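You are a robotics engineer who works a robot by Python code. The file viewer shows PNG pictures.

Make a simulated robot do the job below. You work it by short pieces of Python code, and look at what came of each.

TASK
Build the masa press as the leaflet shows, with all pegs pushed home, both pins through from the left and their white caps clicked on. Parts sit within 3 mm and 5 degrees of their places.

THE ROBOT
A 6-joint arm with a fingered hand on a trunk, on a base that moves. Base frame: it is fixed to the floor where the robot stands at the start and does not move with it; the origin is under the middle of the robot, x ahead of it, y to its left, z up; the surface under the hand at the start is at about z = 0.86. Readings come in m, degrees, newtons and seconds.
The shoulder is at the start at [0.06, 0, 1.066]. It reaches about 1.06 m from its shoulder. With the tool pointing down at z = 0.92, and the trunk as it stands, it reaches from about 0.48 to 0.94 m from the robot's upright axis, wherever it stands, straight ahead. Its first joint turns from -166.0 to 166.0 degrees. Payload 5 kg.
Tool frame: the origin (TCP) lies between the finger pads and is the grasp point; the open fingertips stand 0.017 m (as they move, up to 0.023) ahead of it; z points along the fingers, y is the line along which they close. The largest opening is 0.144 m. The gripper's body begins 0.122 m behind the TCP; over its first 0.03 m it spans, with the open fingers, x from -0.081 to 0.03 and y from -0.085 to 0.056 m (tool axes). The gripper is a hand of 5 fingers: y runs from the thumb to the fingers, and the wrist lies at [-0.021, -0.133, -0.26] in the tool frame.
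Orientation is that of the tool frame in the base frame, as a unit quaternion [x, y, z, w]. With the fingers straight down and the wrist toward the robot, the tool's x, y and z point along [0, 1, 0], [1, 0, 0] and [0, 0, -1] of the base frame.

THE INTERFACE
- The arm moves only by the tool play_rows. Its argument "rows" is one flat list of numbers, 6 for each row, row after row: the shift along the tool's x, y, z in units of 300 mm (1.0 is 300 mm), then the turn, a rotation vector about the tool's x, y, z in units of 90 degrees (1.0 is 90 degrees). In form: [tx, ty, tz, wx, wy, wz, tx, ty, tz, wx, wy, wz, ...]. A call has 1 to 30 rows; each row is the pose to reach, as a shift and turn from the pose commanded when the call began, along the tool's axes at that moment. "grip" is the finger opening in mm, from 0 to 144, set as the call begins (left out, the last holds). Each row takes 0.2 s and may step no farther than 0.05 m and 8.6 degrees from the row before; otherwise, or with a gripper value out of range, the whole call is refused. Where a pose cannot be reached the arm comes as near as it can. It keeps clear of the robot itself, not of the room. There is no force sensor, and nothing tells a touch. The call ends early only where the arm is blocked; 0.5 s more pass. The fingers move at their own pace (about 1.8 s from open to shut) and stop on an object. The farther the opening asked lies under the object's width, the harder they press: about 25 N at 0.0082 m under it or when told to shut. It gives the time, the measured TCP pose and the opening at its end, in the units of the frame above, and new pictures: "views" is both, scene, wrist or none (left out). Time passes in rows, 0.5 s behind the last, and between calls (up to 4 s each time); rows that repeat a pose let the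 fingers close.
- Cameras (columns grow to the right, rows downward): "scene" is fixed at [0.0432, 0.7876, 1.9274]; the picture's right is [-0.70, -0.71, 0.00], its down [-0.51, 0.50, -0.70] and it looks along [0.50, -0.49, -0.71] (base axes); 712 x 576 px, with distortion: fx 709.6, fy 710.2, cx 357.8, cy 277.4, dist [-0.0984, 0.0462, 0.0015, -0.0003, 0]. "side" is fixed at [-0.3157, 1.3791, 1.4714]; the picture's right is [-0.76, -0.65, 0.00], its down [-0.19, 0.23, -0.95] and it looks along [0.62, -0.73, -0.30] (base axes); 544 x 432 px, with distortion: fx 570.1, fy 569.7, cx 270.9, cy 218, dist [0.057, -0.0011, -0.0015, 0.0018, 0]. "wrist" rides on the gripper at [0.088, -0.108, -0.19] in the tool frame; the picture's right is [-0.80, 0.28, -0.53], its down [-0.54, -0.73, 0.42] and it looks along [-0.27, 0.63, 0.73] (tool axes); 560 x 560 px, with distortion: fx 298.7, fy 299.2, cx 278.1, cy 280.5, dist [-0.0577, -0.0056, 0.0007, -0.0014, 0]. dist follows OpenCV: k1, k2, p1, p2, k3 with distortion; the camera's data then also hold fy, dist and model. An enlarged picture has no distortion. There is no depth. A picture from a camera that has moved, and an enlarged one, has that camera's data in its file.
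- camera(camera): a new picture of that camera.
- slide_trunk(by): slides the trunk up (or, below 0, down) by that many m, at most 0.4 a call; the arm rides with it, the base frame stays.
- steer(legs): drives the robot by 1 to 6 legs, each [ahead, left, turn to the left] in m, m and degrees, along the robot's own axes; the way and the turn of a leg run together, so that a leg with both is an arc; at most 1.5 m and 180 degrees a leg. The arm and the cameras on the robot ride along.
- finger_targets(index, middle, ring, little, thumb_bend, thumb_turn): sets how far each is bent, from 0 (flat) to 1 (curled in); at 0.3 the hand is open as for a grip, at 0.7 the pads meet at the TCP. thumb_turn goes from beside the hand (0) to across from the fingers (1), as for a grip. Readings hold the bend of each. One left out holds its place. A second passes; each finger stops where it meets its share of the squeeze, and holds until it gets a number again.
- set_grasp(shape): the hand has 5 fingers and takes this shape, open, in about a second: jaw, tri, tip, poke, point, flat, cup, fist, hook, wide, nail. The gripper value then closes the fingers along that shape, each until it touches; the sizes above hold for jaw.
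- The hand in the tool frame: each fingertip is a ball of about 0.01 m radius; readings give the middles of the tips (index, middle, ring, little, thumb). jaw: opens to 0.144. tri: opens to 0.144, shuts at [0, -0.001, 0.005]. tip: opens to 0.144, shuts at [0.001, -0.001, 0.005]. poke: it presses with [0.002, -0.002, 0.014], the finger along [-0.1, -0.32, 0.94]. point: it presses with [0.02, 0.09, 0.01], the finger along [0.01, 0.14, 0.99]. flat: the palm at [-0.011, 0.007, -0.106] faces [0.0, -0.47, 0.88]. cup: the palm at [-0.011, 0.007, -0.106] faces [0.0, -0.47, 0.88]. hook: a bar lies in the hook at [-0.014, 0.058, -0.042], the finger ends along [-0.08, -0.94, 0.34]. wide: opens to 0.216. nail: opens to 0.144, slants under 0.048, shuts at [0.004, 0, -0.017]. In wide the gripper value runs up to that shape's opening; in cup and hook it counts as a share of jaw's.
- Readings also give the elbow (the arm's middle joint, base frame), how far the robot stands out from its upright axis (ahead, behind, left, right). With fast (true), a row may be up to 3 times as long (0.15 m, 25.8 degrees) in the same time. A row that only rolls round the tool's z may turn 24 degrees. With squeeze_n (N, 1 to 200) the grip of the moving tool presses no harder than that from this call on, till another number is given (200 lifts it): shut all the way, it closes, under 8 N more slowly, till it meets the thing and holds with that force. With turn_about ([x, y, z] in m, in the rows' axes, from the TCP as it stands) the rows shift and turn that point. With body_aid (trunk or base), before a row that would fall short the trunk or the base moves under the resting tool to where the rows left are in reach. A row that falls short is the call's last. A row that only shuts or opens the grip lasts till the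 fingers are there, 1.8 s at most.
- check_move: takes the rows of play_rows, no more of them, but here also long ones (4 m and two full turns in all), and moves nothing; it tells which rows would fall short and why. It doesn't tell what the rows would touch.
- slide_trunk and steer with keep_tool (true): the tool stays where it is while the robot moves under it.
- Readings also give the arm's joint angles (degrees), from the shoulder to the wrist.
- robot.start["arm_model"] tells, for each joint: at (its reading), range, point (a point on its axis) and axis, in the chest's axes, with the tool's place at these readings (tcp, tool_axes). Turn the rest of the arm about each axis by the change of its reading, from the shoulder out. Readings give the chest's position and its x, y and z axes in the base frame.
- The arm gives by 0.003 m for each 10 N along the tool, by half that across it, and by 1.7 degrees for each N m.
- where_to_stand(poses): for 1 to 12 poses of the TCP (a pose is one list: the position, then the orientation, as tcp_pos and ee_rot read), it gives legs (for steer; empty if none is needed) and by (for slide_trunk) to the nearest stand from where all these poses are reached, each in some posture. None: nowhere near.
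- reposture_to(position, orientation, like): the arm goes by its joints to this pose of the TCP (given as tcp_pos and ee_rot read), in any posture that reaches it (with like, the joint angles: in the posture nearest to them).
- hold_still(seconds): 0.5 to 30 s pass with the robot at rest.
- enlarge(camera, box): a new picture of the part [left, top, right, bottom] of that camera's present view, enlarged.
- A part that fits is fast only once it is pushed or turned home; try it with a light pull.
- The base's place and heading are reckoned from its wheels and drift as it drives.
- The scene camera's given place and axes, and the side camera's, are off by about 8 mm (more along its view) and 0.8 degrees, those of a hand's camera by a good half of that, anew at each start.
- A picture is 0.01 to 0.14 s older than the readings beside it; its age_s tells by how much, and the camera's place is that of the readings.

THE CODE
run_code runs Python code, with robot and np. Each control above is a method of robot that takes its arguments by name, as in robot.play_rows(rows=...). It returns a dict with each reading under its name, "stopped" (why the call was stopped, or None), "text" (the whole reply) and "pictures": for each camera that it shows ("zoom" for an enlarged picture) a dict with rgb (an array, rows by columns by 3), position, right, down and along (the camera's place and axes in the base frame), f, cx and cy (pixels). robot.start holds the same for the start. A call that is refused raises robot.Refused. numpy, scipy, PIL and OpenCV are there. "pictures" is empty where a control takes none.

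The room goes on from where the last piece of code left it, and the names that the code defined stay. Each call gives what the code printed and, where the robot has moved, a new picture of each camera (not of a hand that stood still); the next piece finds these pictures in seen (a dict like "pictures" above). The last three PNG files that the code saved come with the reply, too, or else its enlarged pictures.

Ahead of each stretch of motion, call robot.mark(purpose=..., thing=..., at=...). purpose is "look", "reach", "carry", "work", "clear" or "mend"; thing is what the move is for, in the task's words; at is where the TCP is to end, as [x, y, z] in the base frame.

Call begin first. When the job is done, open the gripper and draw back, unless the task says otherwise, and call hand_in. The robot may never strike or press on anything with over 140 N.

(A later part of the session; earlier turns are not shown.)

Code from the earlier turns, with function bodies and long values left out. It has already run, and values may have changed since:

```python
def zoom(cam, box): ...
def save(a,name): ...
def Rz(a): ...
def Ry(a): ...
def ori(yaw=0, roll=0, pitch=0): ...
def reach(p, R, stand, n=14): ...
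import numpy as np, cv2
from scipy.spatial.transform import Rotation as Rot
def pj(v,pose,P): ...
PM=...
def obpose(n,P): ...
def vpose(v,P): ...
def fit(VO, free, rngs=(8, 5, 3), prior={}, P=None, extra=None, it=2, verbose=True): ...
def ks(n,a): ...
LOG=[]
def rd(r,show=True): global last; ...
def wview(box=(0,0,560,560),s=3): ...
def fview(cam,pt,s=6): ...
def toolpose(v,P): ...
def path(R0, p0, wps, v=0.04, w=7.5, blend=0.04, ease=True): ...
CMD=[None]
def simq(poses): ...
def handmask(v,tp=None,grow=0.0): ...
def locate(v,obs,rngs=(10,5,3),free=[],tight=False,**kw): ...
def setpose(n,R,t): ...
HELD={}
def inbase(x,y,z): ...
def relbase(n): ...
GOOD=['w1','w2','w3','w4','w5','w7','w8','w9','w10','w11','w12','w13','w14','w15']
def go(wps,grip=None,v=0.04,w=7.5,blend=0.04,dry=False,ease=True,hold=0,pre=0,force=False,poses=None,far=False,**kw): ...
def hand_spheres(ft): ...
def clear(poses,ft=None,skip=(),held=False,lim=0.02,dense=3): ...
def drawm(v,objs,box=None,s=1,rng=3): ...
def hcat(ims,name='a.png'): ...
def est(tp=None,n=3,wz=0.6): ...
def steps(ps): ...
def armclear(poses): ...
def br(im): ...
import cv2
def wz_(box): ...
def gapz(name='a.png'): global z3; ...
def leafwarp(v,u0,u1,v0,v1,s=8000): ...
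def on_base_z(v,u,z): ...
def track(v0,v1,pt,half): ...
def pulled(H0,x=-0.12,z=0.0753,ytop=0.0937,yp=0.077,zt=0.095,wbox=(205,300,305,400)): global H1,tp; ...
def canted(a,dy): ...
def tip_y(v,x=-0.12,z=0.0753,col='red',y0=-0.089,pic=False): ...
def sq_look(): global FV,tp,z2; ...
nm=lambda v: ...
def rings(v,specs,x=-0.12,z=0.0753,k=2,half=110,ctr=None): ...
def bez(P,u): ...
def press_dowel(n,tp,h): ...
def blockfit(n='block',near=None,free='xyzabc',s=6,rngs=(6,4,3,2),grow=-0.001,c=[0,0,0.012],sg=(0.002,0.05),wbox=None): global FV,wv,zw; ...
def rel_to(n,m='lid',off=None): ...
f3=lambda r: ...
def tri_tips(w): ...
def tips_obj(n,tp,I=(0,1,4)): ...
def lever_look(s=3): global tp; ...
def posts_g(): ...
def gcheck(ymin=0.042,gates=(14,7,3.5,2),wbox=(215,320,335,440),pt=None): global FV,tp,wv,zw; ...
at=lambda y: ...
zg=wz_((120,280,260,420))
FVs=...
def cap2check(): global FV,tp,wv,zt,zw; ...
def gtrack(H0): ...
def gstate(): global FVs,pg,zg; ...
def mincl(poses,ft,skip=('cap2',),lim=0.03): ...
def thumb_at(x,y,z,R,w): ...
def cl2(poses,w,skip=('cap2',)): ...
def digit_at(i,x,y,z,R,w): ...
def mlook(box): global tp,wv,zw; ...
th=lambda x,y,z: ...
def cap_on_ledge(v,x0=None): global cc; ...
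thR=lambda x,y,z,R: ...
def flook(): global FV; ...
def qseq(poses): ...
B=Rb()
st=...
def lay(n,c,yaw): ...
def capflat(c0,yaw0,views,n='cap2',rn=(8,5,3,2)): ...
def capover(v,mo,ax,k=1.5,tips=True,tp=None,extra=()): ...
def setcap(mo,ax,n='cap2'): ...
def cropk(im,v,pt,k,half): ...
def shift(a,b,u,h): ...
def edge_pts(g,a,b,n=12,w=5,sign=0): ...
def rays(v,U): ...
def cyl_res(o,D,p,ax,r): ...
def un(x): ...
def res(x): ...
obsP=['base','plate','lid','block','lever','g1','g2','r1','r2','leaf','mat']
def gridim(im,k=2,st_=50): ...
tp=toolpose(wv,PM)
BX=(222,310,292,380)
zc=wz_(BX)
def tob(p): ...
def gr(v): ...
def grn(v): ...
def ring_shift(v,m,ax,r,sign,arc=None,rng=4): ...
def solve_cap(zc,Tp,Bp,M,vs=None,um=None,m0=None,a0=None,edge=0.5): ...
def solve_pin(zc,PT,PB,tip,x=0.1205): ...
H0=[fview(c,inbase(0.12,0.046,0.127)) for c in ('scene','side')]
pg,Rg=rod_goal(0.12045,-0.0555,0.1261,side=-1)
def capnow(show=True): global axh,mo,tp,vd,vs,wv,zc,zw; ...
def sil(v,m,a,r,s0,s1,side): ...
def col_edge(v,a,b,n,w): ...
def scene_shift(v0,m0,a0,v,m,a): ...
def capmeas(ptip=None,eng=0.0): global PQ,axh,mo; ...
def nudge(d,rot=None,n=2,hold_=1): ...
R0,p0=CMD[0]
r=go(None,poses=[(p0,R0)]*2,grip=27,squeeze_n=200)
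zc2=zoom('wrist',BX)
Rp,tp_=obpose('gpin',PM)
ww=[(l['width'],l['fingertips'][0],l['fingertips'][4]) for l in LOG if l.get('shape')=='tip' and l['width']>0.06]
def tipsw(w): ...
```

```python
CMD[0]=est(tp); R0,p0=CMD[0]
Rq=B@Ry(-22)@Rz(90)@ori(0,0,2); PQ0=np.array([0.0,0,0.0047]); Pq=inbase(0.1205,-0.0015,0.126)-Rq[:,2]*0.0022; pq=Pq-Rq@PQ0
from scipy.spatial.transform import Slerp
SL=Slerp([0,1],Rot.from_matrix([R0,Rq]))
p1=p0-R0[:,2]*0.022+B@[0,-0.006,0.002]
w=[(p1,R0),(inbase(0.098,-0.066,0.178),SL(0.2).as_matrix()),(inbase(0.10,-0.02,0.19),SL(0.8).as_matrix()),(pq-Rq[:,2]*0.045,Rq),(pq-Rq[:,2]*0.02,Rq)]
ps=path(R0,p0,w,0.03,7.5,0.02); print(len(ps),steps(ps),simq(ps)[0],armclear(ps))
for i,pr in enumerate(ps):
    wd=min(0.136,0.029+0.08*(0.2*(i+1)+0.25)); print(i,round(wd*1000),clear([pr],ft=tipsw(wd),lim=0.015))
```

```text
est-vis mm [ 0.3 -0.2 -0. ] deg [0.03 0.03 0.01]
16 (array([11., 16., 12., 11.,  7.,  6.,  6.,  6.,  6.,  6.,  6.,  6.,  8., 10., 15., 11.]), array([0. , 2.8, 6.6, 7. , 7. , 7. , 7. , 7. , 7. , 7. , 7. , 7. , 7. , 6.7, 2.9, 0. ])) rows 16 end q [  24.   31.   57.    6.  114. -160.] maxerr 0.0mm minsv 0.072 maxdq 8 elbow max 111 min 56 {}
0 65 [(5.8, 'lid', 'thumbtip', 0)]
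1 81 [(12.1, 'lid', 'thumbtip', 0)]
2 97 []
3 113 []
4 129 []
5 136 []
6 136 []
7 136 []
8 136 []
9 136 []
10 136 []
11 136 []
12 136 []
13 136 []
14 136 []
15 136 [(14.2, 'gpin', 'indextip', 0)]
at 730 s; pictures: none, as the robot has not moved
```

```python
p1=p0-R0[:,2]*0.026+B@[0,-0.008,0.004]
w=[(p1,R0),(inbase(0.098,-0.066,0.18),SL(0.2).as_matrix()),(inbase(0.10,-0.02,0.19),SL(0.8).as_matrix()),(pq-Rq[:,2]*0.045,Rq),(pq-Rq[:,2]*0.02,Rq)]
ps=path(R0,p0,w,0.036,7.5,0.02); print(steps(ps))
for i,pr in enumerate(ps[:4]):
    wd=min(0.136,0.029+0.08*(0.2*(i+1)+0.25)); print(i,round(wd*1000),clear([pr],ft=tipsw(wd),lim=0.015))
robot.mark(purpose='reach',thing="green pin's head and white cap (to click the cap on)",at=[float(x) for x in pq])
r=go(None,poses=ps,grip=136,squeeze_n=200); print(r['fingertips'])
wv=wview((0,0,520,560),2.1); tp=locate(wv,obsP); GOOD.append(wv['id'])
print([tob(tp[1]+tp[0]@np.array(last['fingertips'][i])).round(1) for i in (0,4)])
FV=[fview(c,inbase(0.12,0.0,0.15),4) for c in ('scene','side')]; hcat([br(v['rgb']) for v in FV],'c1.png'); H1=gtrack(H0)
```

```text
(array([13., 19., 11., 10.,  7.,  6.,  6.,  6.,  6.,  6.,  6.,  6.,  8.,  9., 15., 13.]), array([0. , 2.4, 6.7, 7. , 7. , 7. , 7. , 7. , 7. , 7. , 7. , 7. , 7. , 6.9, 3.5, 0. ]))
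0 65 [(7.4, 'lid', 'thumbtip', 0)]
1 81 []
2 97 []
3 113 []
rows 16 end q [  24.   31.   57.    6.  114. -160.] maxerr 0.0mm minsv 0.072 maxdq 7 elbow max 111 min 56
t 734.0 tcp [0.7971, -0.3218, 1.0087] [0.008, 0.982, 0.016, 0.186] w 0.1345 q [23.8, 31.2, 0.0, 56.3, 6.2, 113.9, -159.3] chest [0.1066, -0.169, 0.916]  
 meas-aim mm [ 1.4  0.8 -1. ] deg [ 0.1   0.59 -0.34] | meas-chain [ 0.   1.2 -1.3] [ 0.14  0.36 -0.24]
[[0.0, 0.0728, 0.0062], [-0.0125, -0.0045, -0.0676], [-0.0358, -0.0099, -0.0785], [-0.051, -0.012, -0.0877], [0.0004, -0.0799, 0.0044]]
w294 he_t [ 0.088  -0.109  -0.1896] he_R diff [-0.0302  0.0099 -0.0945]
 view w294 n 306 med|r| 0.67 out% 3
 vis-read mm [-2.  -0.2  0.1] deg [-0.14 -0.24 -0.08] sd [np.float64(0.05), np.float64(0.03), np.float64(0.06)]
[array([111.8,  71.2, 146.5]), array([111.6, -81.5, 143.2])]
   scene head dy (2.25, 0.53) g1 dy (3.25, 0.64) g2 dy (15.34, 0.41)
   side head dy (1.52, 0.89) g1 dy (-11.52, 0.78) g2 dy (1.01, 0.91)
at 734 s; pictures: scene, wrist, side, c1.png
```

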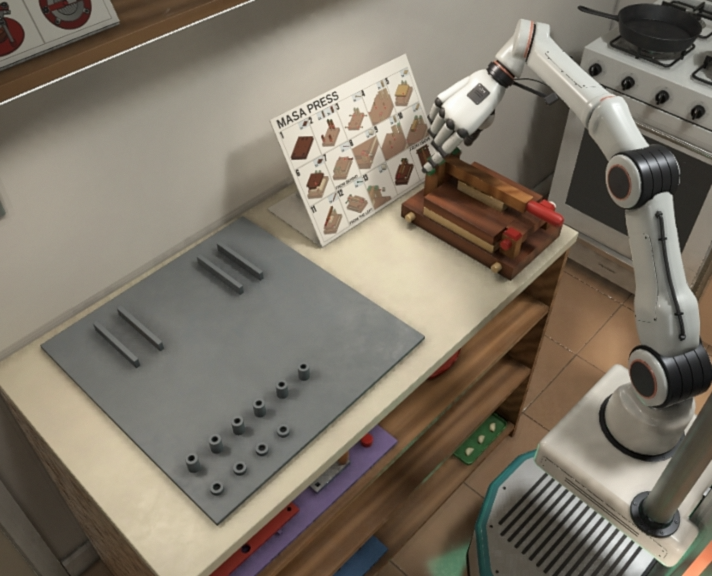

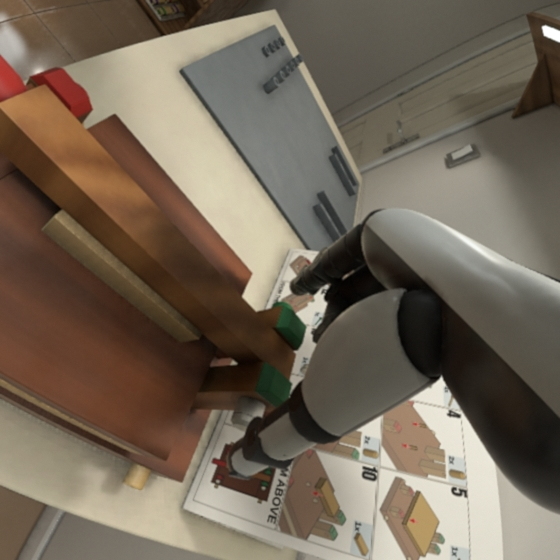

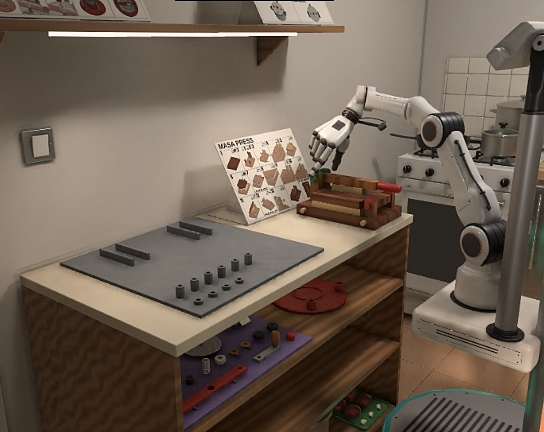

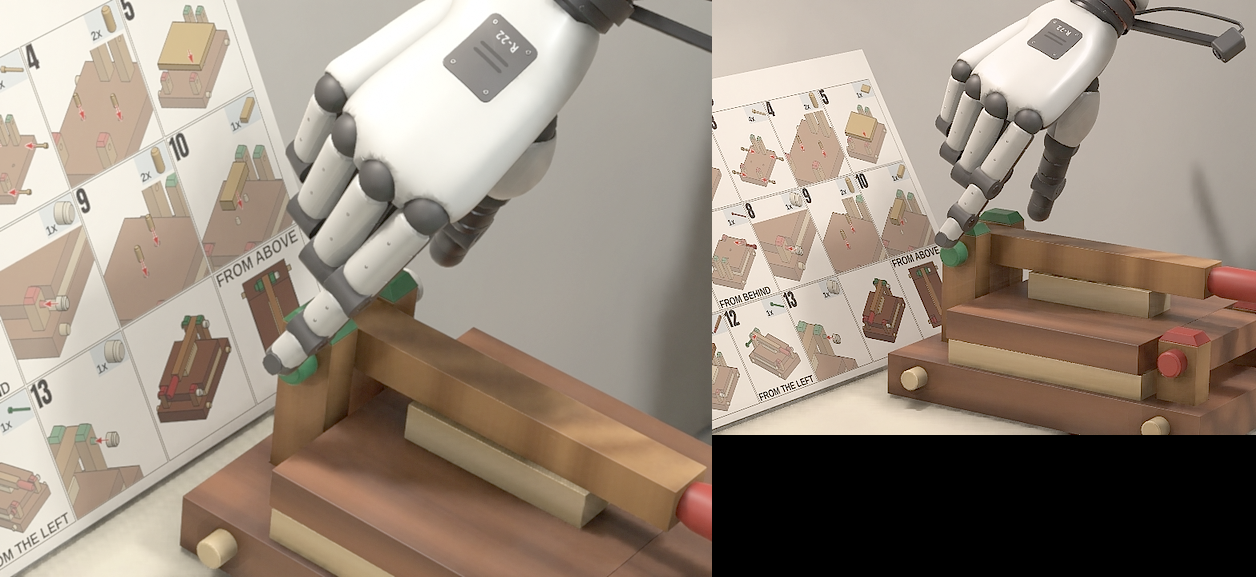

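```python
def tipov(v,k=1.5,pts=None):
    pose=vpose(v,PM); im=cv2.resize(br(v['rgb']).copy(),None,fx=k,fy=k,interpolation=cv2.INTER_CUBIC); Sx,nm=hand_spheres(last['fingertips'])
    L=[(np.array(last['fingertips'][i]),0.01,(255,0,255)) for i in (0,4)]+[(s[:3],s[3],(0,255,255)) for s,n_ in zip(Sx,nm) if n_=='middle' and s[2]>-0.04]
    for x,r_,c_ in L:
        U,Z=pj(v,pose,np.array([tp[1]+tp[0]@x])); cv2.circle(im,tuple(np.int32(((U[0]+0.5)*k-0.5)*16)),int(v['f']*r_/Z[0]*k*16),c_,1,cv2.LINE_AA,4)
    return im
FV=[fview(c,inbase(0.12,0.02,0.155),6) for c in ('scene','side')]; zw=wz_((200,250,400,490))
hcat([tipov(v,1.3) for v in FV],'c1.png'); save(tipov(zw,1.7),'c2.png')
```

```text
at 734 s; pictures: c1.png, c2.png
```

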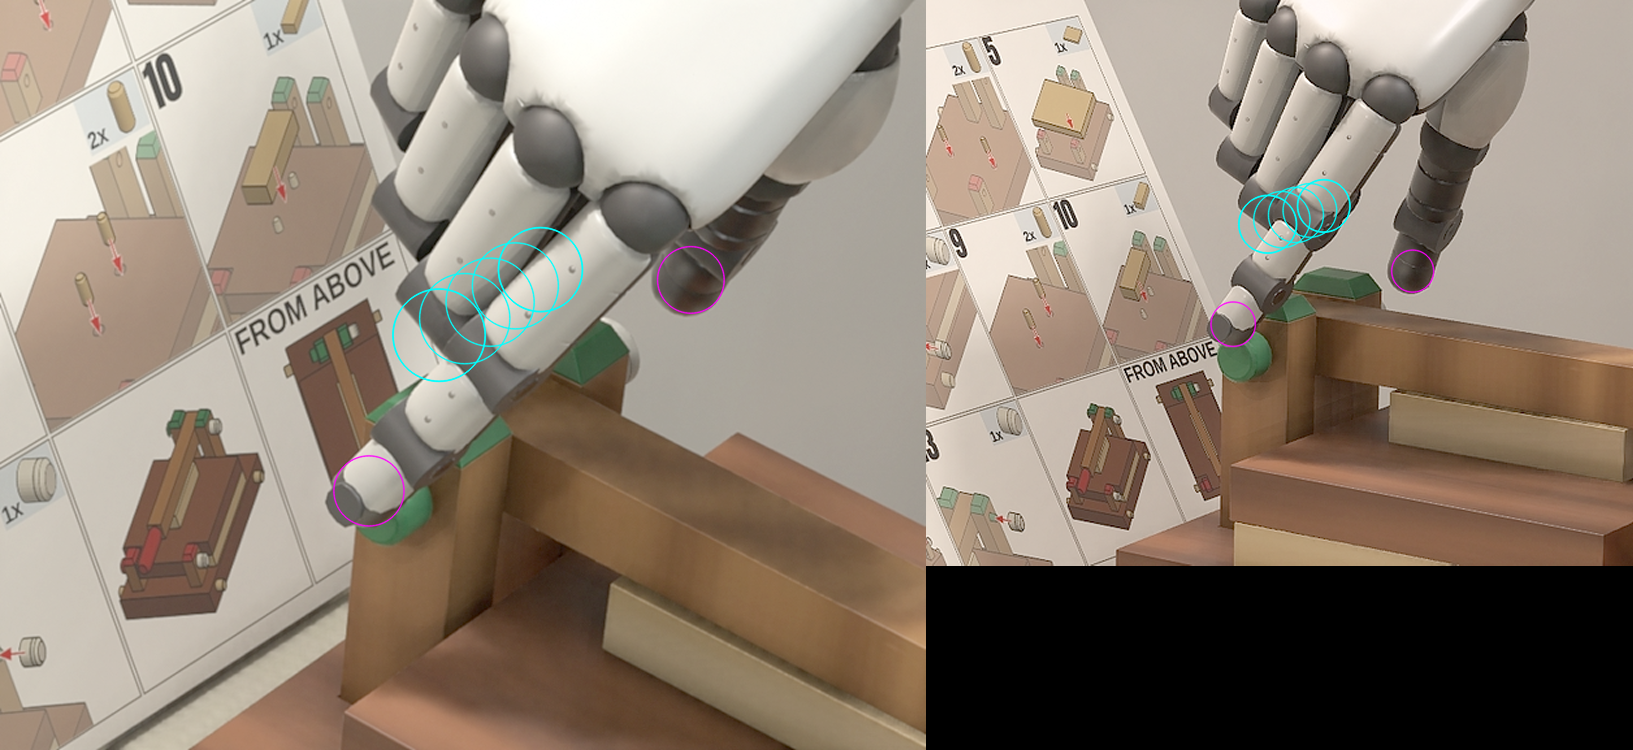

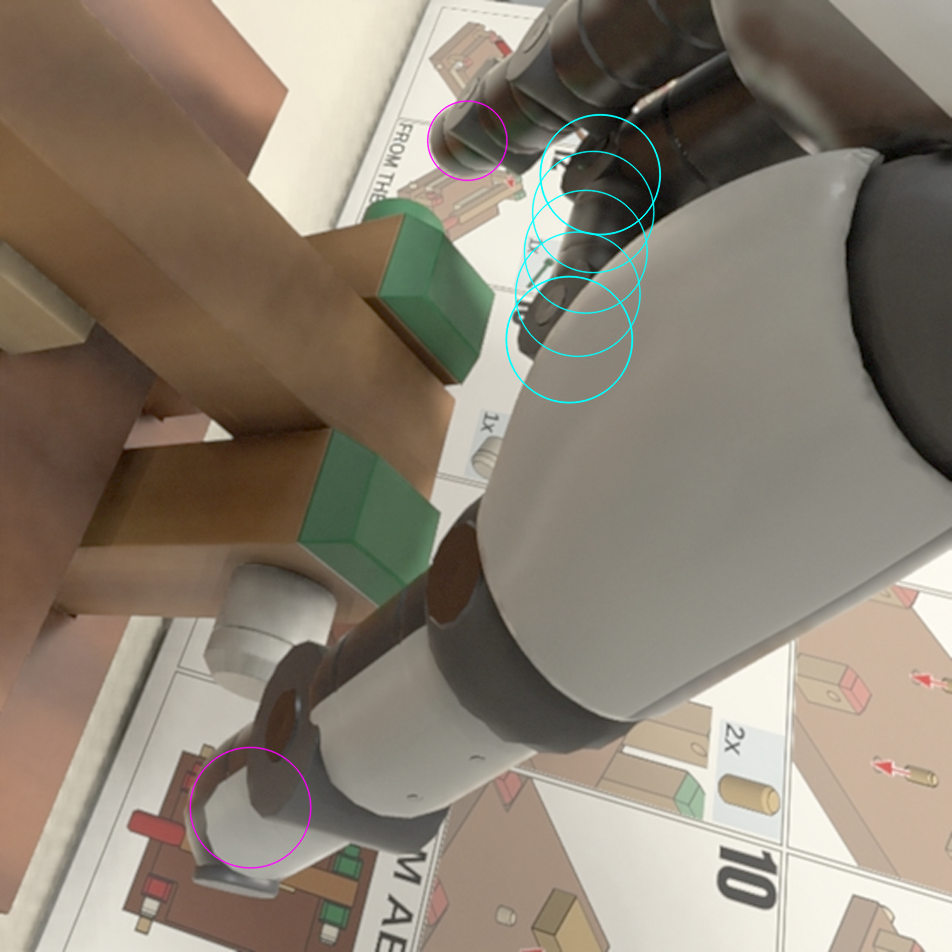

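```python
vA=fview('side',inbase(0.11,-0.075,0.16),8); vB=fview('scene',inbase(0.11,-0.075,0.16),8); vC=wz_((215,370,345,500))
def toolgrid(v,k=1.5,x=0.0,ys=np.arange(-0.09,-0.049,0.01),zs=np.arange(-0.06,0.021,0.01)):
    pose=vpose(v,PM); im=cv2.resize(br(v['rgb']).copy(),None,fx=k,fy=k,interpolation=cv2.INTER_CUBIC)
    for y in ys:
        for z in zs:
            U=pj(v,pose,np.array([tp[1]+tp[0]@np.array([x,y,z])]))[0][0]; cv2.circle(im,tuple(np.int32(((U+0.5)*k-0.5)*16)),36,(255,0,0) if abs(y+0.08)<1e-6 and abs(z)<1e-6 else (0,255,255),-1,cv2.LINE_AA,4)
    return im
hcat([toolgrid(vC,1.6),toolgrid(vA,1.5)],'c1.png')
vC2=wz_((255,240,365,350)); save(toolgrid(vC2,1.6,ys=np.arange(0.04,0.091,0.01)),'c2.png')
```

```text
at 734 s; pictures: c1.png, c2.png
```

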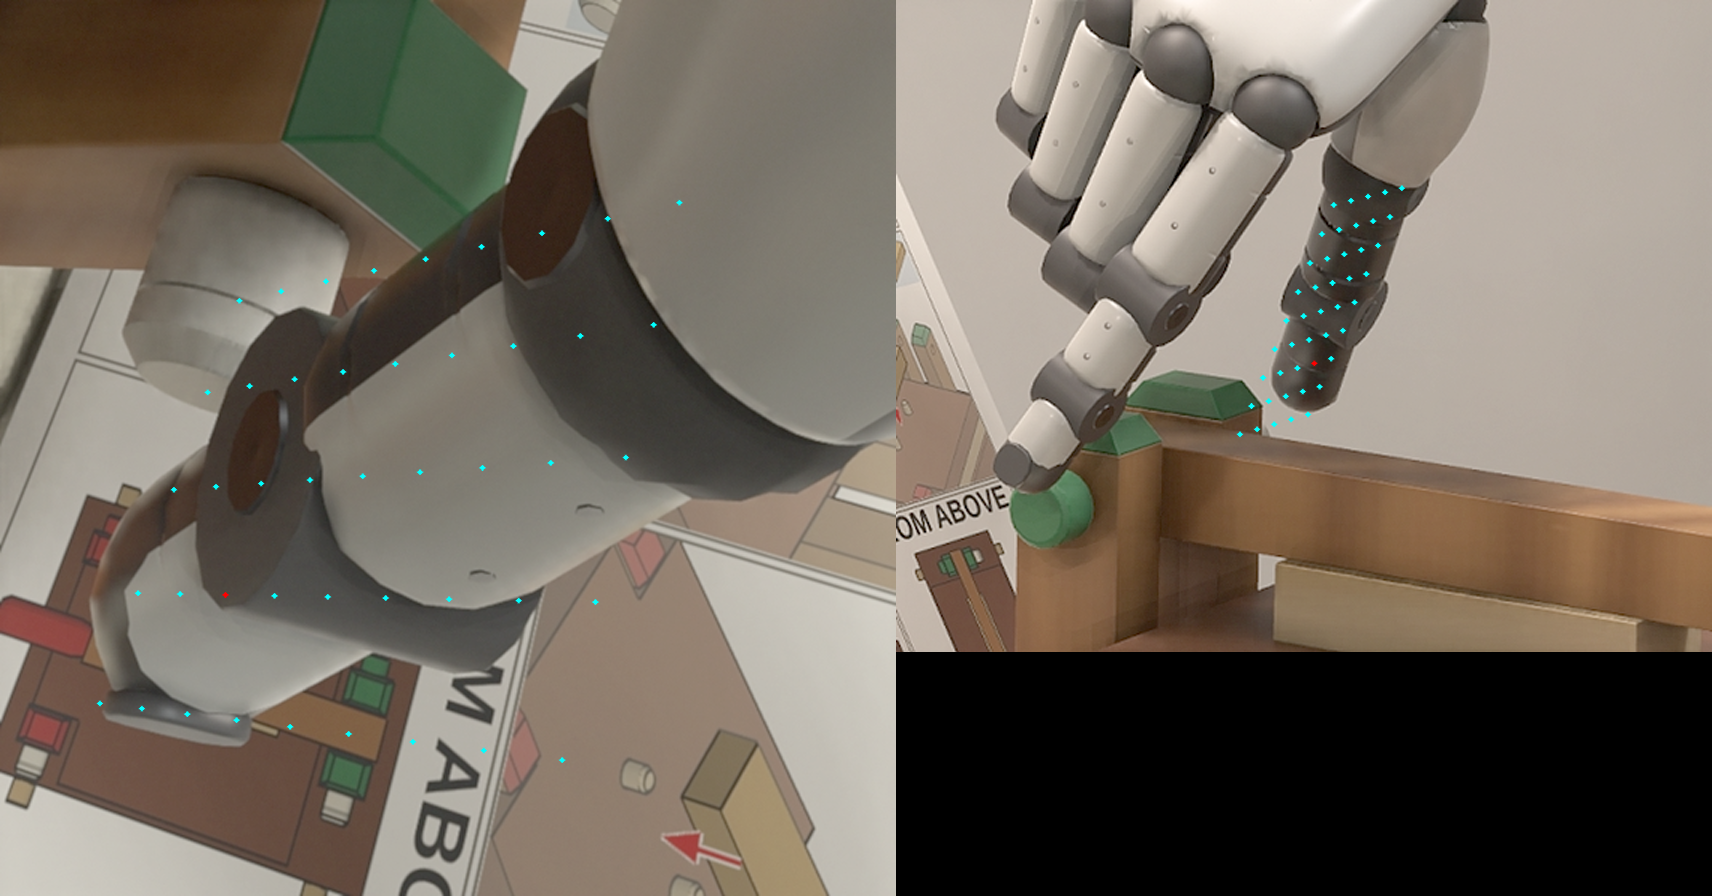

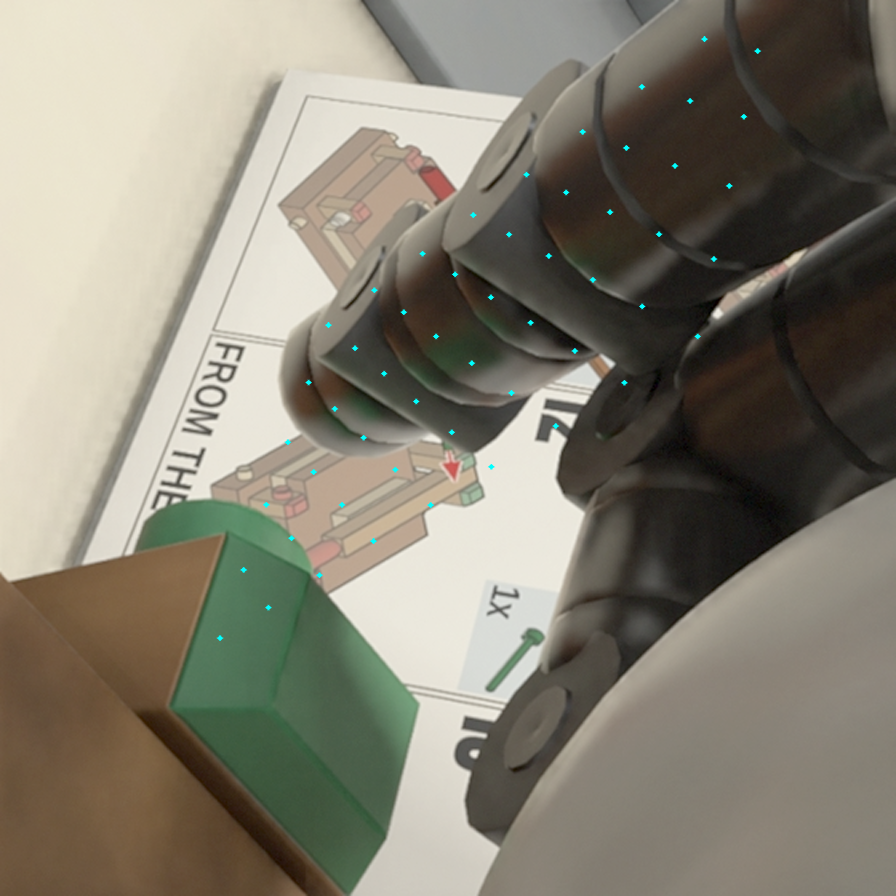

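```python
CMD[0]=est(tp); R0,p0=CMD[0]
Rq=B@Ry(-22)@Rz(90)@ori(0,0,3.5); Pq=inbase(0.1205,0.0008,0.126)-Rq[:,2]*0.0005; pq=Pq-Rq@PQ0
ps=[(p0+(pq-p0)*s,Slerp([0,1],Rot.from_matrix([R0,Rq]))(s).as_matrix()) for s in (0.25,0.6,0.88,1)]; print(clear(ps,lim=0.012))
r=go(None,poses=ps,hold=1)
def spanlook():
    global wv,tp,zw,FV
    wv=wview((0,0,520,560),2.1); tp=locate(wv,obsP); print('index, thumb',[tob(tp[1]+tp[0]@np.array(last['fingertips'][i])).round(1) for i in (0,4)])
    FV=[fview(c,inbase(0.12,0.01,0.135),6) for c in ('scene','side')]; zw=wz_((190,250,380,490))
    hcat([tipov(v,1.3) for v in FV],'c1.png'); save(cv2.resize(br(zw['rgb']),None,fx=1.7,fy=1.7,interpolation=cv2.INTER_CUBIC),'c2.png')
spanlook(); GOOD.append(wv['id'])
```

```text
est-vis mm [ 0.5 -0.4  0.7] deg [-0.09 -0.12  0.12]
[(5.5, 'gpin', 'indextip', 3), (7.0, 'g1', 'middle', 3), (8.1, 'cap2', 'thumbtip', 3)]
rows 5 end q [  24.   32.   58.    8.  112. -161.] maxerr 0.0mm minsv 0.074 maxdq 1 elbow max 58 min 57
t 735.1 tcp [0.8057, -0.32, 0.9904] [0.001, 0.982, 0.028, 0.189] w 0.1345 q [23.8, 32.9, 0.0, 57.0, 8.2, 112.6, -160.7] chest [0.1067, -0.169, 0.916]  
 meas-aim mm [ 1.9 -0.1  0.8] deg [-0.08  0.24  0.14] | meas-chain [0.4 0.4 0.2] [-0.16  0.23 -0.05]
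w295 he_t [ 0.089  -0.1086 -0.1888] he_R diff [0.0545 0.0306 0.1655]
 view w295 n 291 med|r| 0.64 out% 2
 vis-read mm [-2.2  0.  -0.8] deg [-0.   -0.3  -0.28] sd [np.float64(0.04), np.float64(0.03), np.float64(0.06)]
index, thumb [array([119. ,  73.4, 129. ]), array([121.1, -79.1, 122.1])]
at 735 s; pictures: scene, wrist, side, c1.png, c2.png
```

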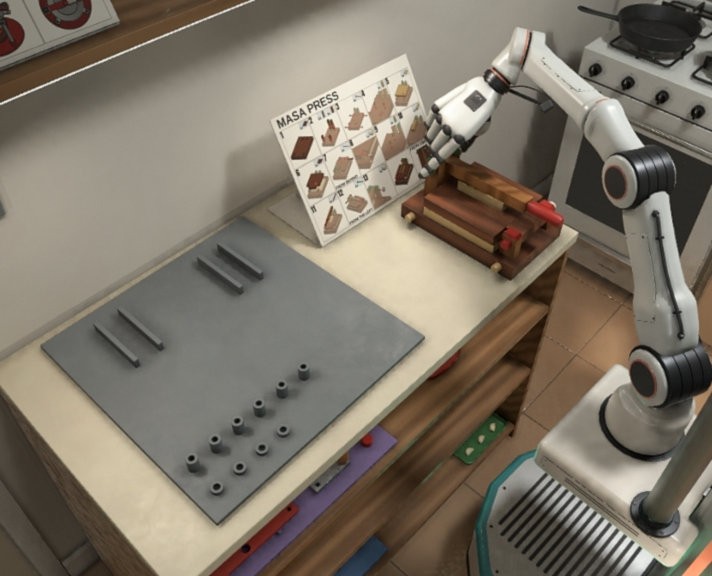

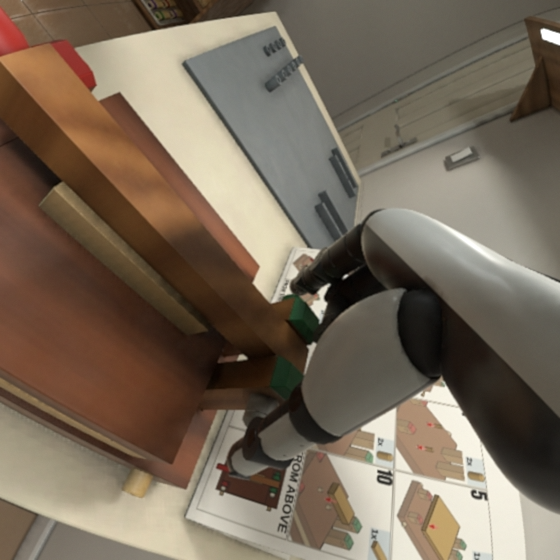

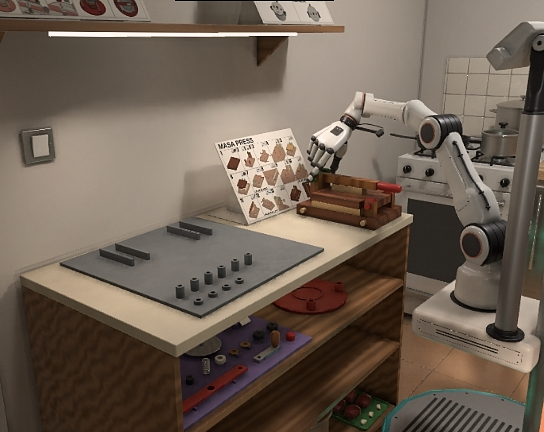

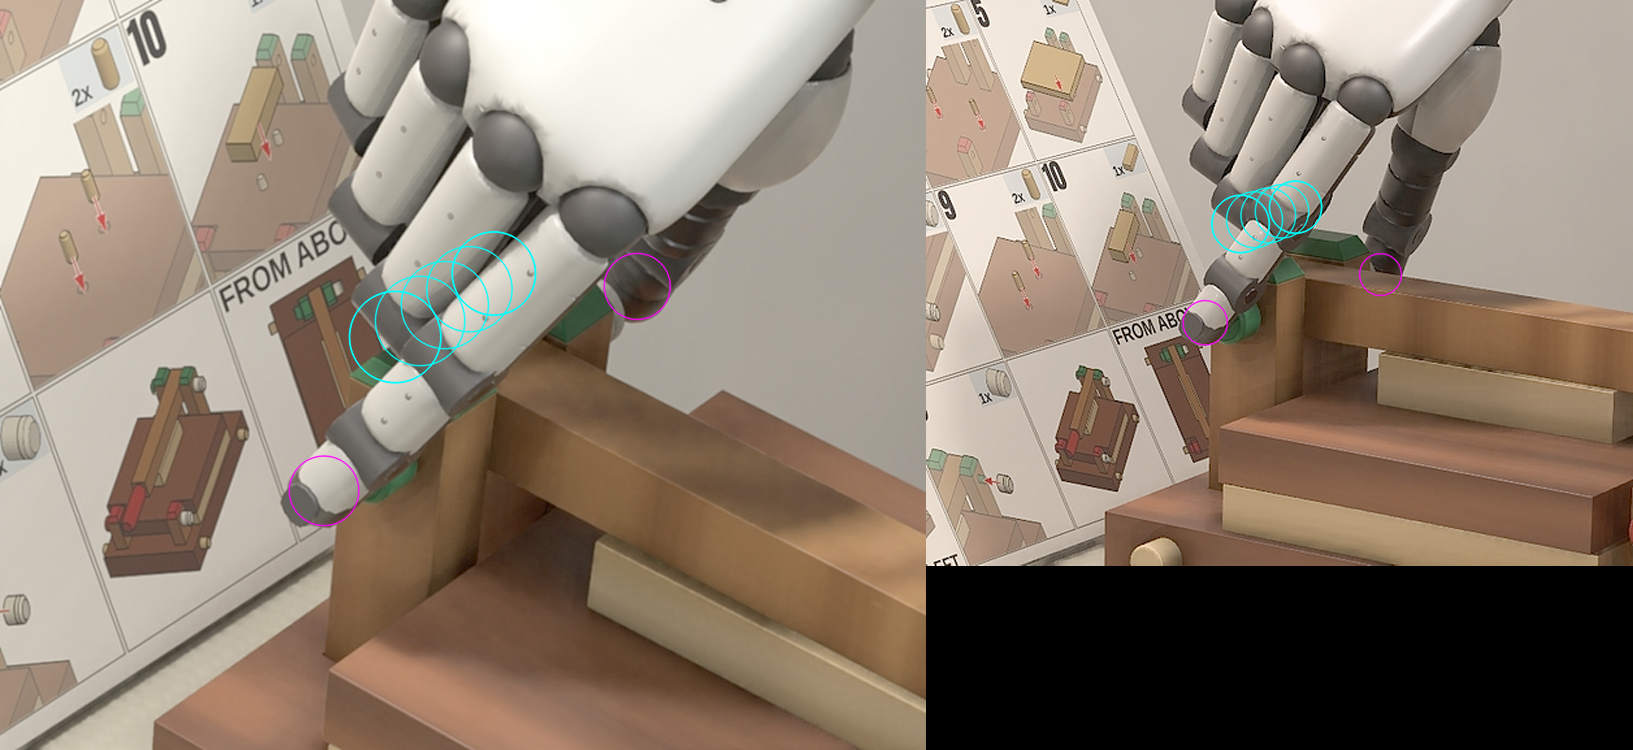

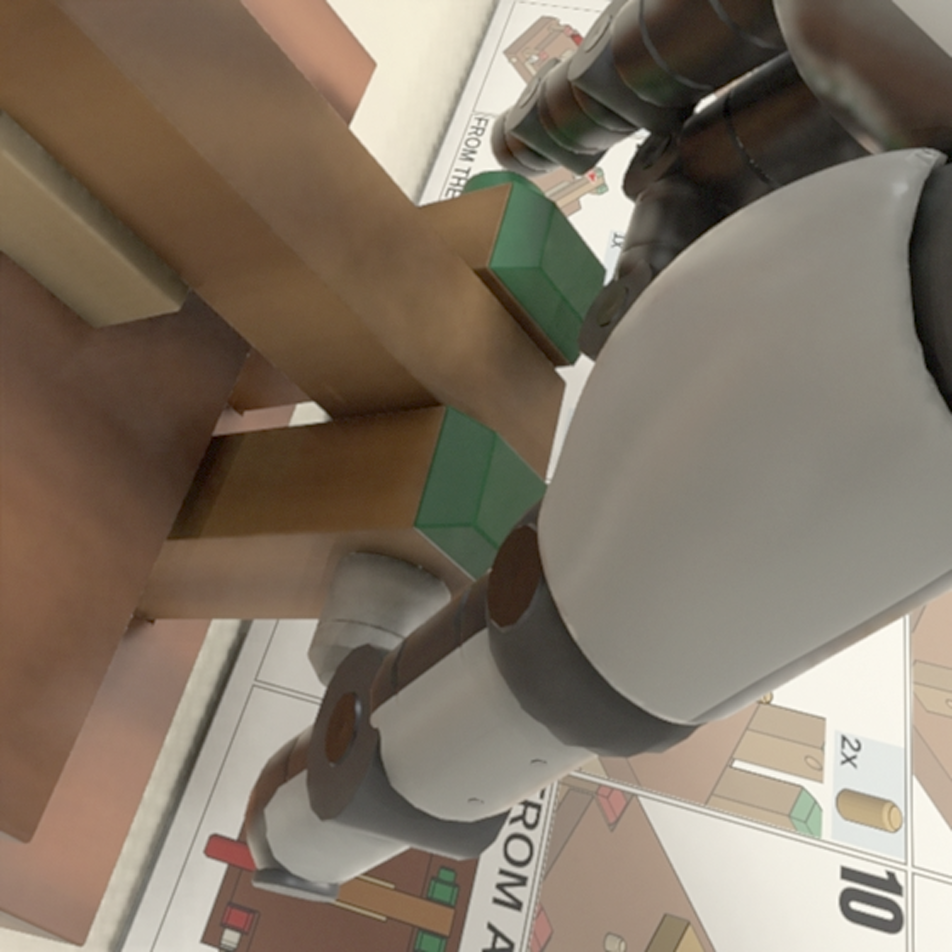

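```python
R0,p0=CMD[0]; ZS0=wz_((215,370,305,460)); HS0=[fview(c,inbase(0.12,0.046,0.127)) for c in ('scene','side')]
robot.mark(purpose='work',thing='click the white cap onto the green pin',at=[float(x) for x in p0])
r=go(None,poses=[(p0,R0)]*6,grip=98,squeeze_n=200); print(r['fingertips'],r['bend'])
spanlook(); ZS1=wz_((215,370,305,460)); hcat([br(ZS0['rgb']),br(ZS1['rgb'])],'c3.png')
```

```text
rows 6 end q [  24.   32.   58.    8.  112. -161.] maxerr 0.0mm minsv 0.075 maxdq 1 elbow max 58 min 58
t 741.3 tcp [0.8058, -0.3201, 0.99] [0.002, 0.981, 0.028, 0.19] w 0.1179 q [23.8, 32.8, 0.0, 57.0, 8.1, 112.5, -160.6] chest [0.1066, -0.1691, 0.916]  
 meas-aim mm [ 2.  -0.2  0.4] deg [-0.05  0.11  0.03] | meas-chain [ 0.5  0.2 -0.2] [-0.12  0.1  -0.15]
[[0.0, 0.0647, 0.0066], [-0.012, -0.003, -0.0833], [-0.0351, -0.0057, -0.0925], [-0.052, -0.0081, -0.1002], [0.0002, -0.065, 0.0046]] [0.38, 1.0, 1.0, 1.0, 0.39, 0.99]
w296 he_t [ 0.0874 -0.1083 -0.1893] he_R diff [0.2063 0.2059 0.0608]
 view w296 n 263 med|r| 0.73 out% 13
 vis-read mm [-2.  -0.7 -0.4] deg [-0.16 -0.1  -0.22] sd [np.float64(0.04), np.float64(0.03), np.float64(0.06)]
index, thumb [array([119.7,  64.6, 128.1]), array([121.3, -65. , 123. ])]
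at 746 s; pictures: scene, wrist, side, c1.png, c2.png, c3.png
```

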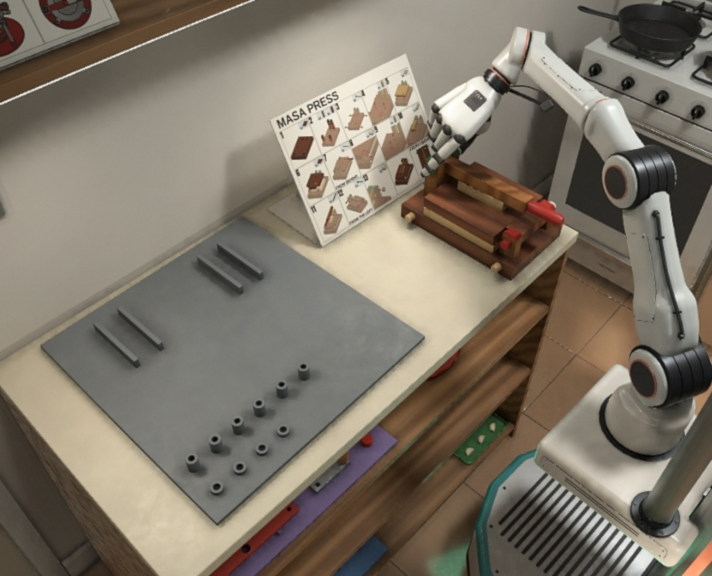

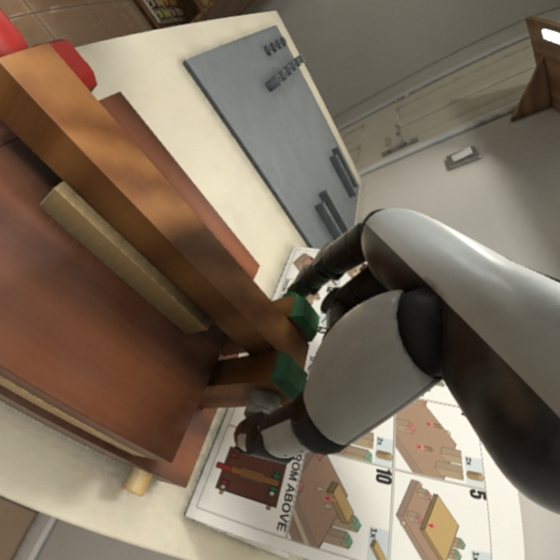

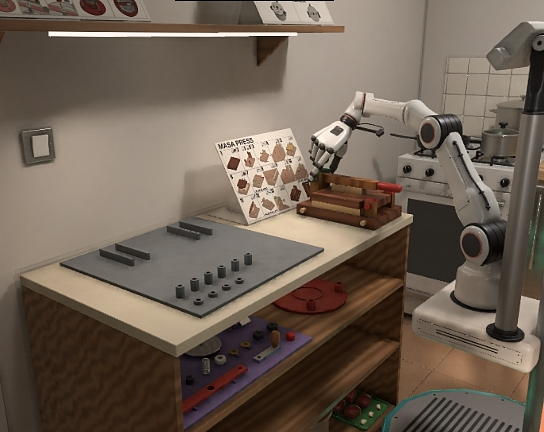

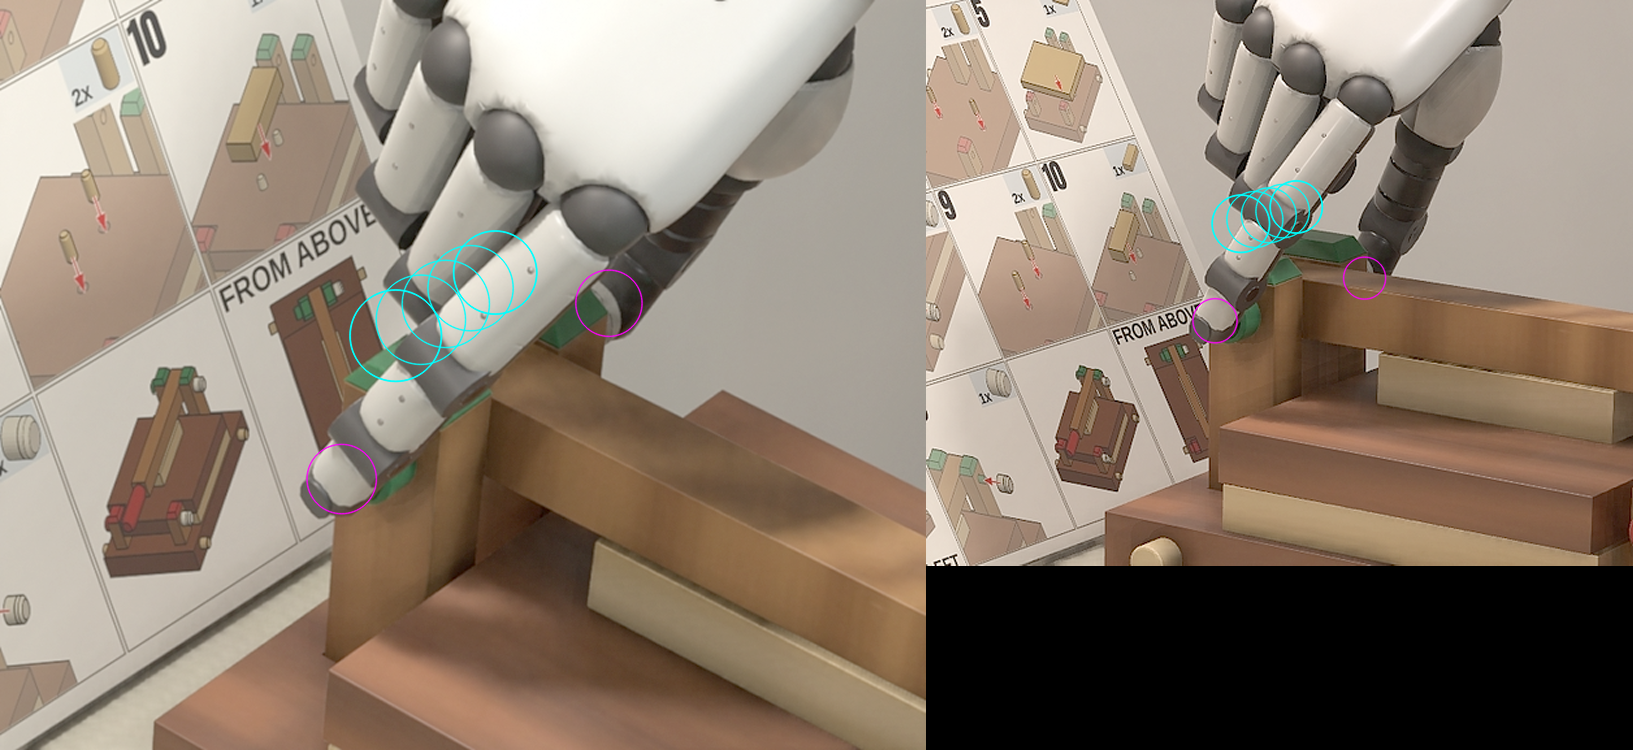

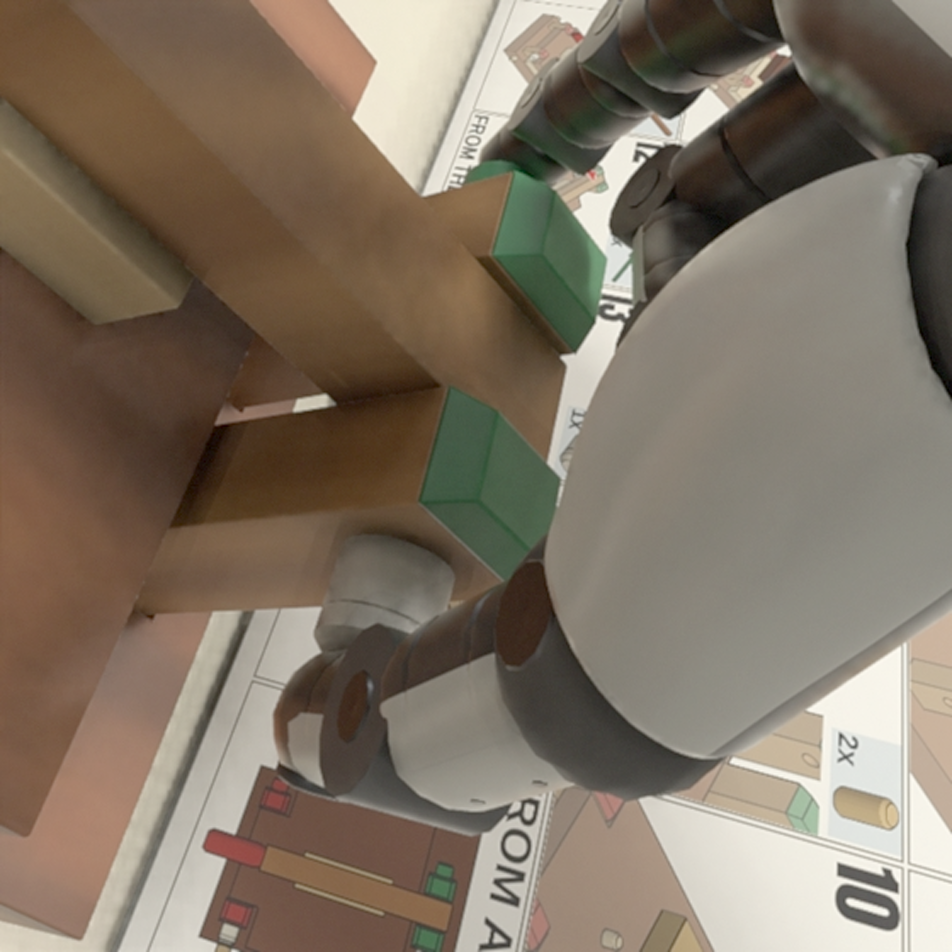

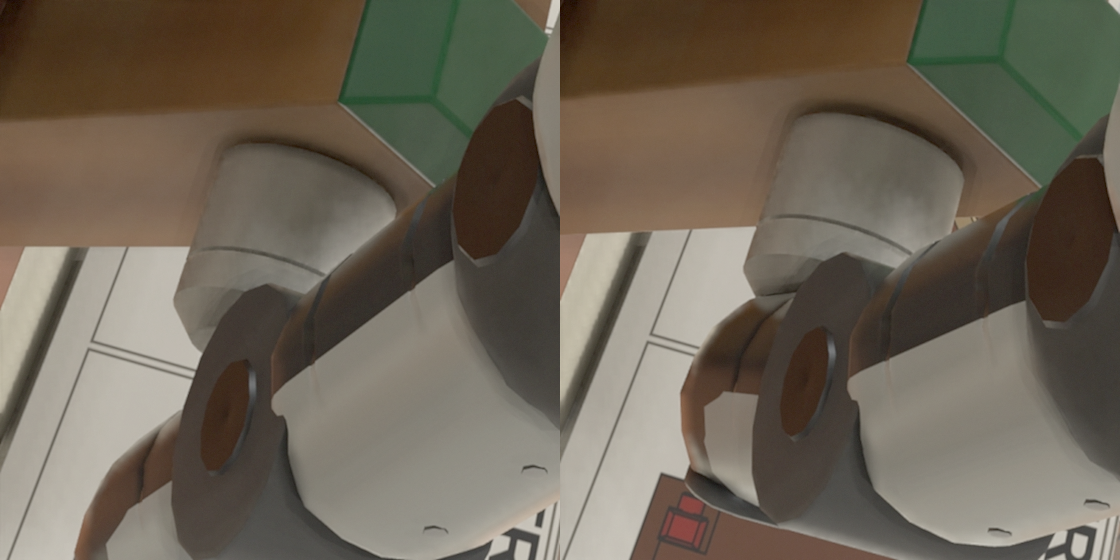

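```python
print(ks('g1','xyzabc'),ks('lever','xyzabc'))
```

```text
['g1.x', 'g1.y', 'g1.z', 'g1.a', 'g1.b', 'g1.c'] ['lever.x', 'lever.y', 'lever.z', 'lever.a', 'lever.b', 'lever.c']
at 746 s; pictures: none, as the robot has not moved
```

```python
def gstate2(box=(170,260,370,460)):
    global zg,FVs,pg,tp
    zg=wz_(box); zg.update(col=False); obs=['base','plate','lid','block','leaf','mat','r1']
    fit([(wv,obs),(zg,obs)],ks(wv['id'],'xyzabc'),rngs=(6,4,3,2),verbose=False); tp=toolpose(wv,PM)
    FVs=[fview(c,inbase(-0.02,0,0.11),3.2) for c in ('scene','side')]+[fview(c,inbase(0.11,0.0,0.11),6) for c in ('scene','side')]
    for v in FVs: v.update(rd=last); handmask(v,tp,grow=0.0)
    F=ks('g1','xyab')+ks('g2','xyab'); pr={k:(0.1202 if k[-1]=='x' else (0.028 if k[1]=='1' else -0.028) if k[-1]=='y' else 0,0.0004 if k[-1] in 'xy' else 0.02) for k in F}
    fit([(v,['g1','g2','lever']) for v in FVs+[wv,zg]],F+ks('lever','xyzbc'),rngs=(14,9,6,4,3,2),prior=pr); pg=posts_g(); return tp
GS0={k:PM[k] for k in ks('g1','xyzabc')+ks('g2','xyzabc')+ks('lever','xyzabc')}
gstate2(); save(cv2.resize(br(drawm(zg,['g1','g2','lever','lid','base'])),None,fx=1.6,fy=1.6),'c1.png')
```

```text
view scene351 n 58 med|r| 0.66 out% 0
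 view side351 n 67 med|r| 0.52 out% 0
 view w296 n 63 med|r| 0.54 out% 3
  g1 hole [120.3  30.9 126.7]
  g2 hole [120.4 -24.8 126.7]
  lever hole [121.2   3.2 126.4] [0.16 0.06 1.07]
at 750 s; pictures: c1.png
```

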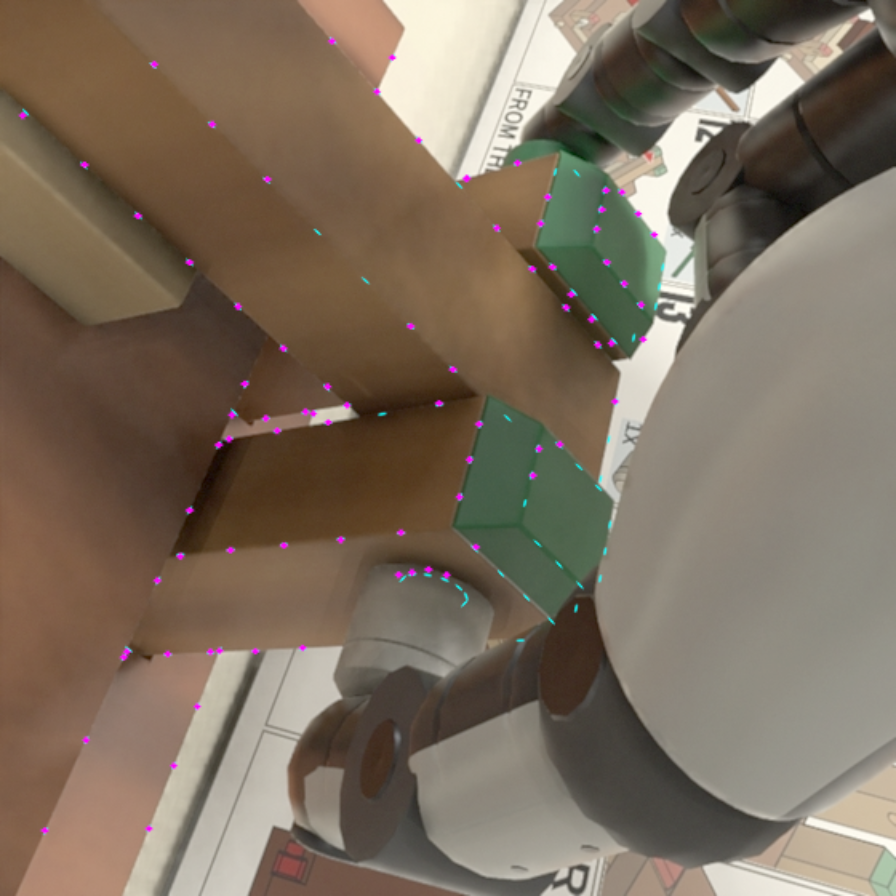

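```python
R0,p0=CMD[0]
r=go(None,poses=[(p0+B@[0,-0.004*s,0],R0) for s in (0.3,0.7,1,1)]); print(r['fingertips'][0],r['fingertips'][4],r['bend'])
wv=wview((0,0,520,560),2.1); tp=locate(wv,['base','plate','lid','block','leaf','mat','r1']); gstate2(); print('index, thumb',[tob(tp[1]+tp[0]@np.array(last['fingertips'][i])).round(1) for i in (0,4)])
ZS2=wz_((215,370,305,460)); hcat([br(drawm(zg,['g1','g2','lever','lid','base'])),br(ZS2['rgb'])],'c1.png')
```

```text
rows 4 end q [  24.   33.   57.    8.  113. -161.] maxerr 0.0mm minsv 0.074 maxdq 1 elbow max 58 min 57
t 753.2 tcp [0.8048, -0.3243, 0.9903] [0.001, 0.981, 0.028, 0.19] w 0.1153 q [24.1, 33.3, 0.0, 56.3, 7.9, 113.1, -161.0] chest [0.1067, -0.169, 0.916]  
 meas-aim mm [ 1.  -0.5  0.7] deg [-0.07  0.11  0.14] | meas-chain [-0.4 -0.   0.1] [-0.13  0.09 -0.04]
[0.0003, 0.0659, 0.0069] [-0.0004, -0.0638, 0.0051] [0.38, 1.0, 1.0, 1.0, 0.4, 0.99]
w297 he_t [ 0.0879 -0.1087 -0.1883] he_R diff [0.1854 0.0994 0.1136]
 view w297 n 187 med|r| 0.56 out% 5
 vis-read mm [-1.1  0.1 -0.6] deg [-0.03 -0.12 -0.3 ] sd [np.float64(0.06), np.float64(0.03), np.float64(0.07)]
 view scene352 n 55 med|r| 0.86 out% 0
 view side352 n 71 med|r| 0.45 out% 1
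 view w297 n 61 med|r| 0.52 out% 0
  g1 hole [120.3  29.2 126.7]
  g2 hole [120.3 -27.4 126.8]
  lever hole [121.1   2.1 126.5] [0.16 0.02 0.69]
index, thumb [array([119.5,  62.3, 128. ]), array([122.1, -67.3, 122.8])]
at 760 s; pictures: scene, wrist, side, c1.png
```

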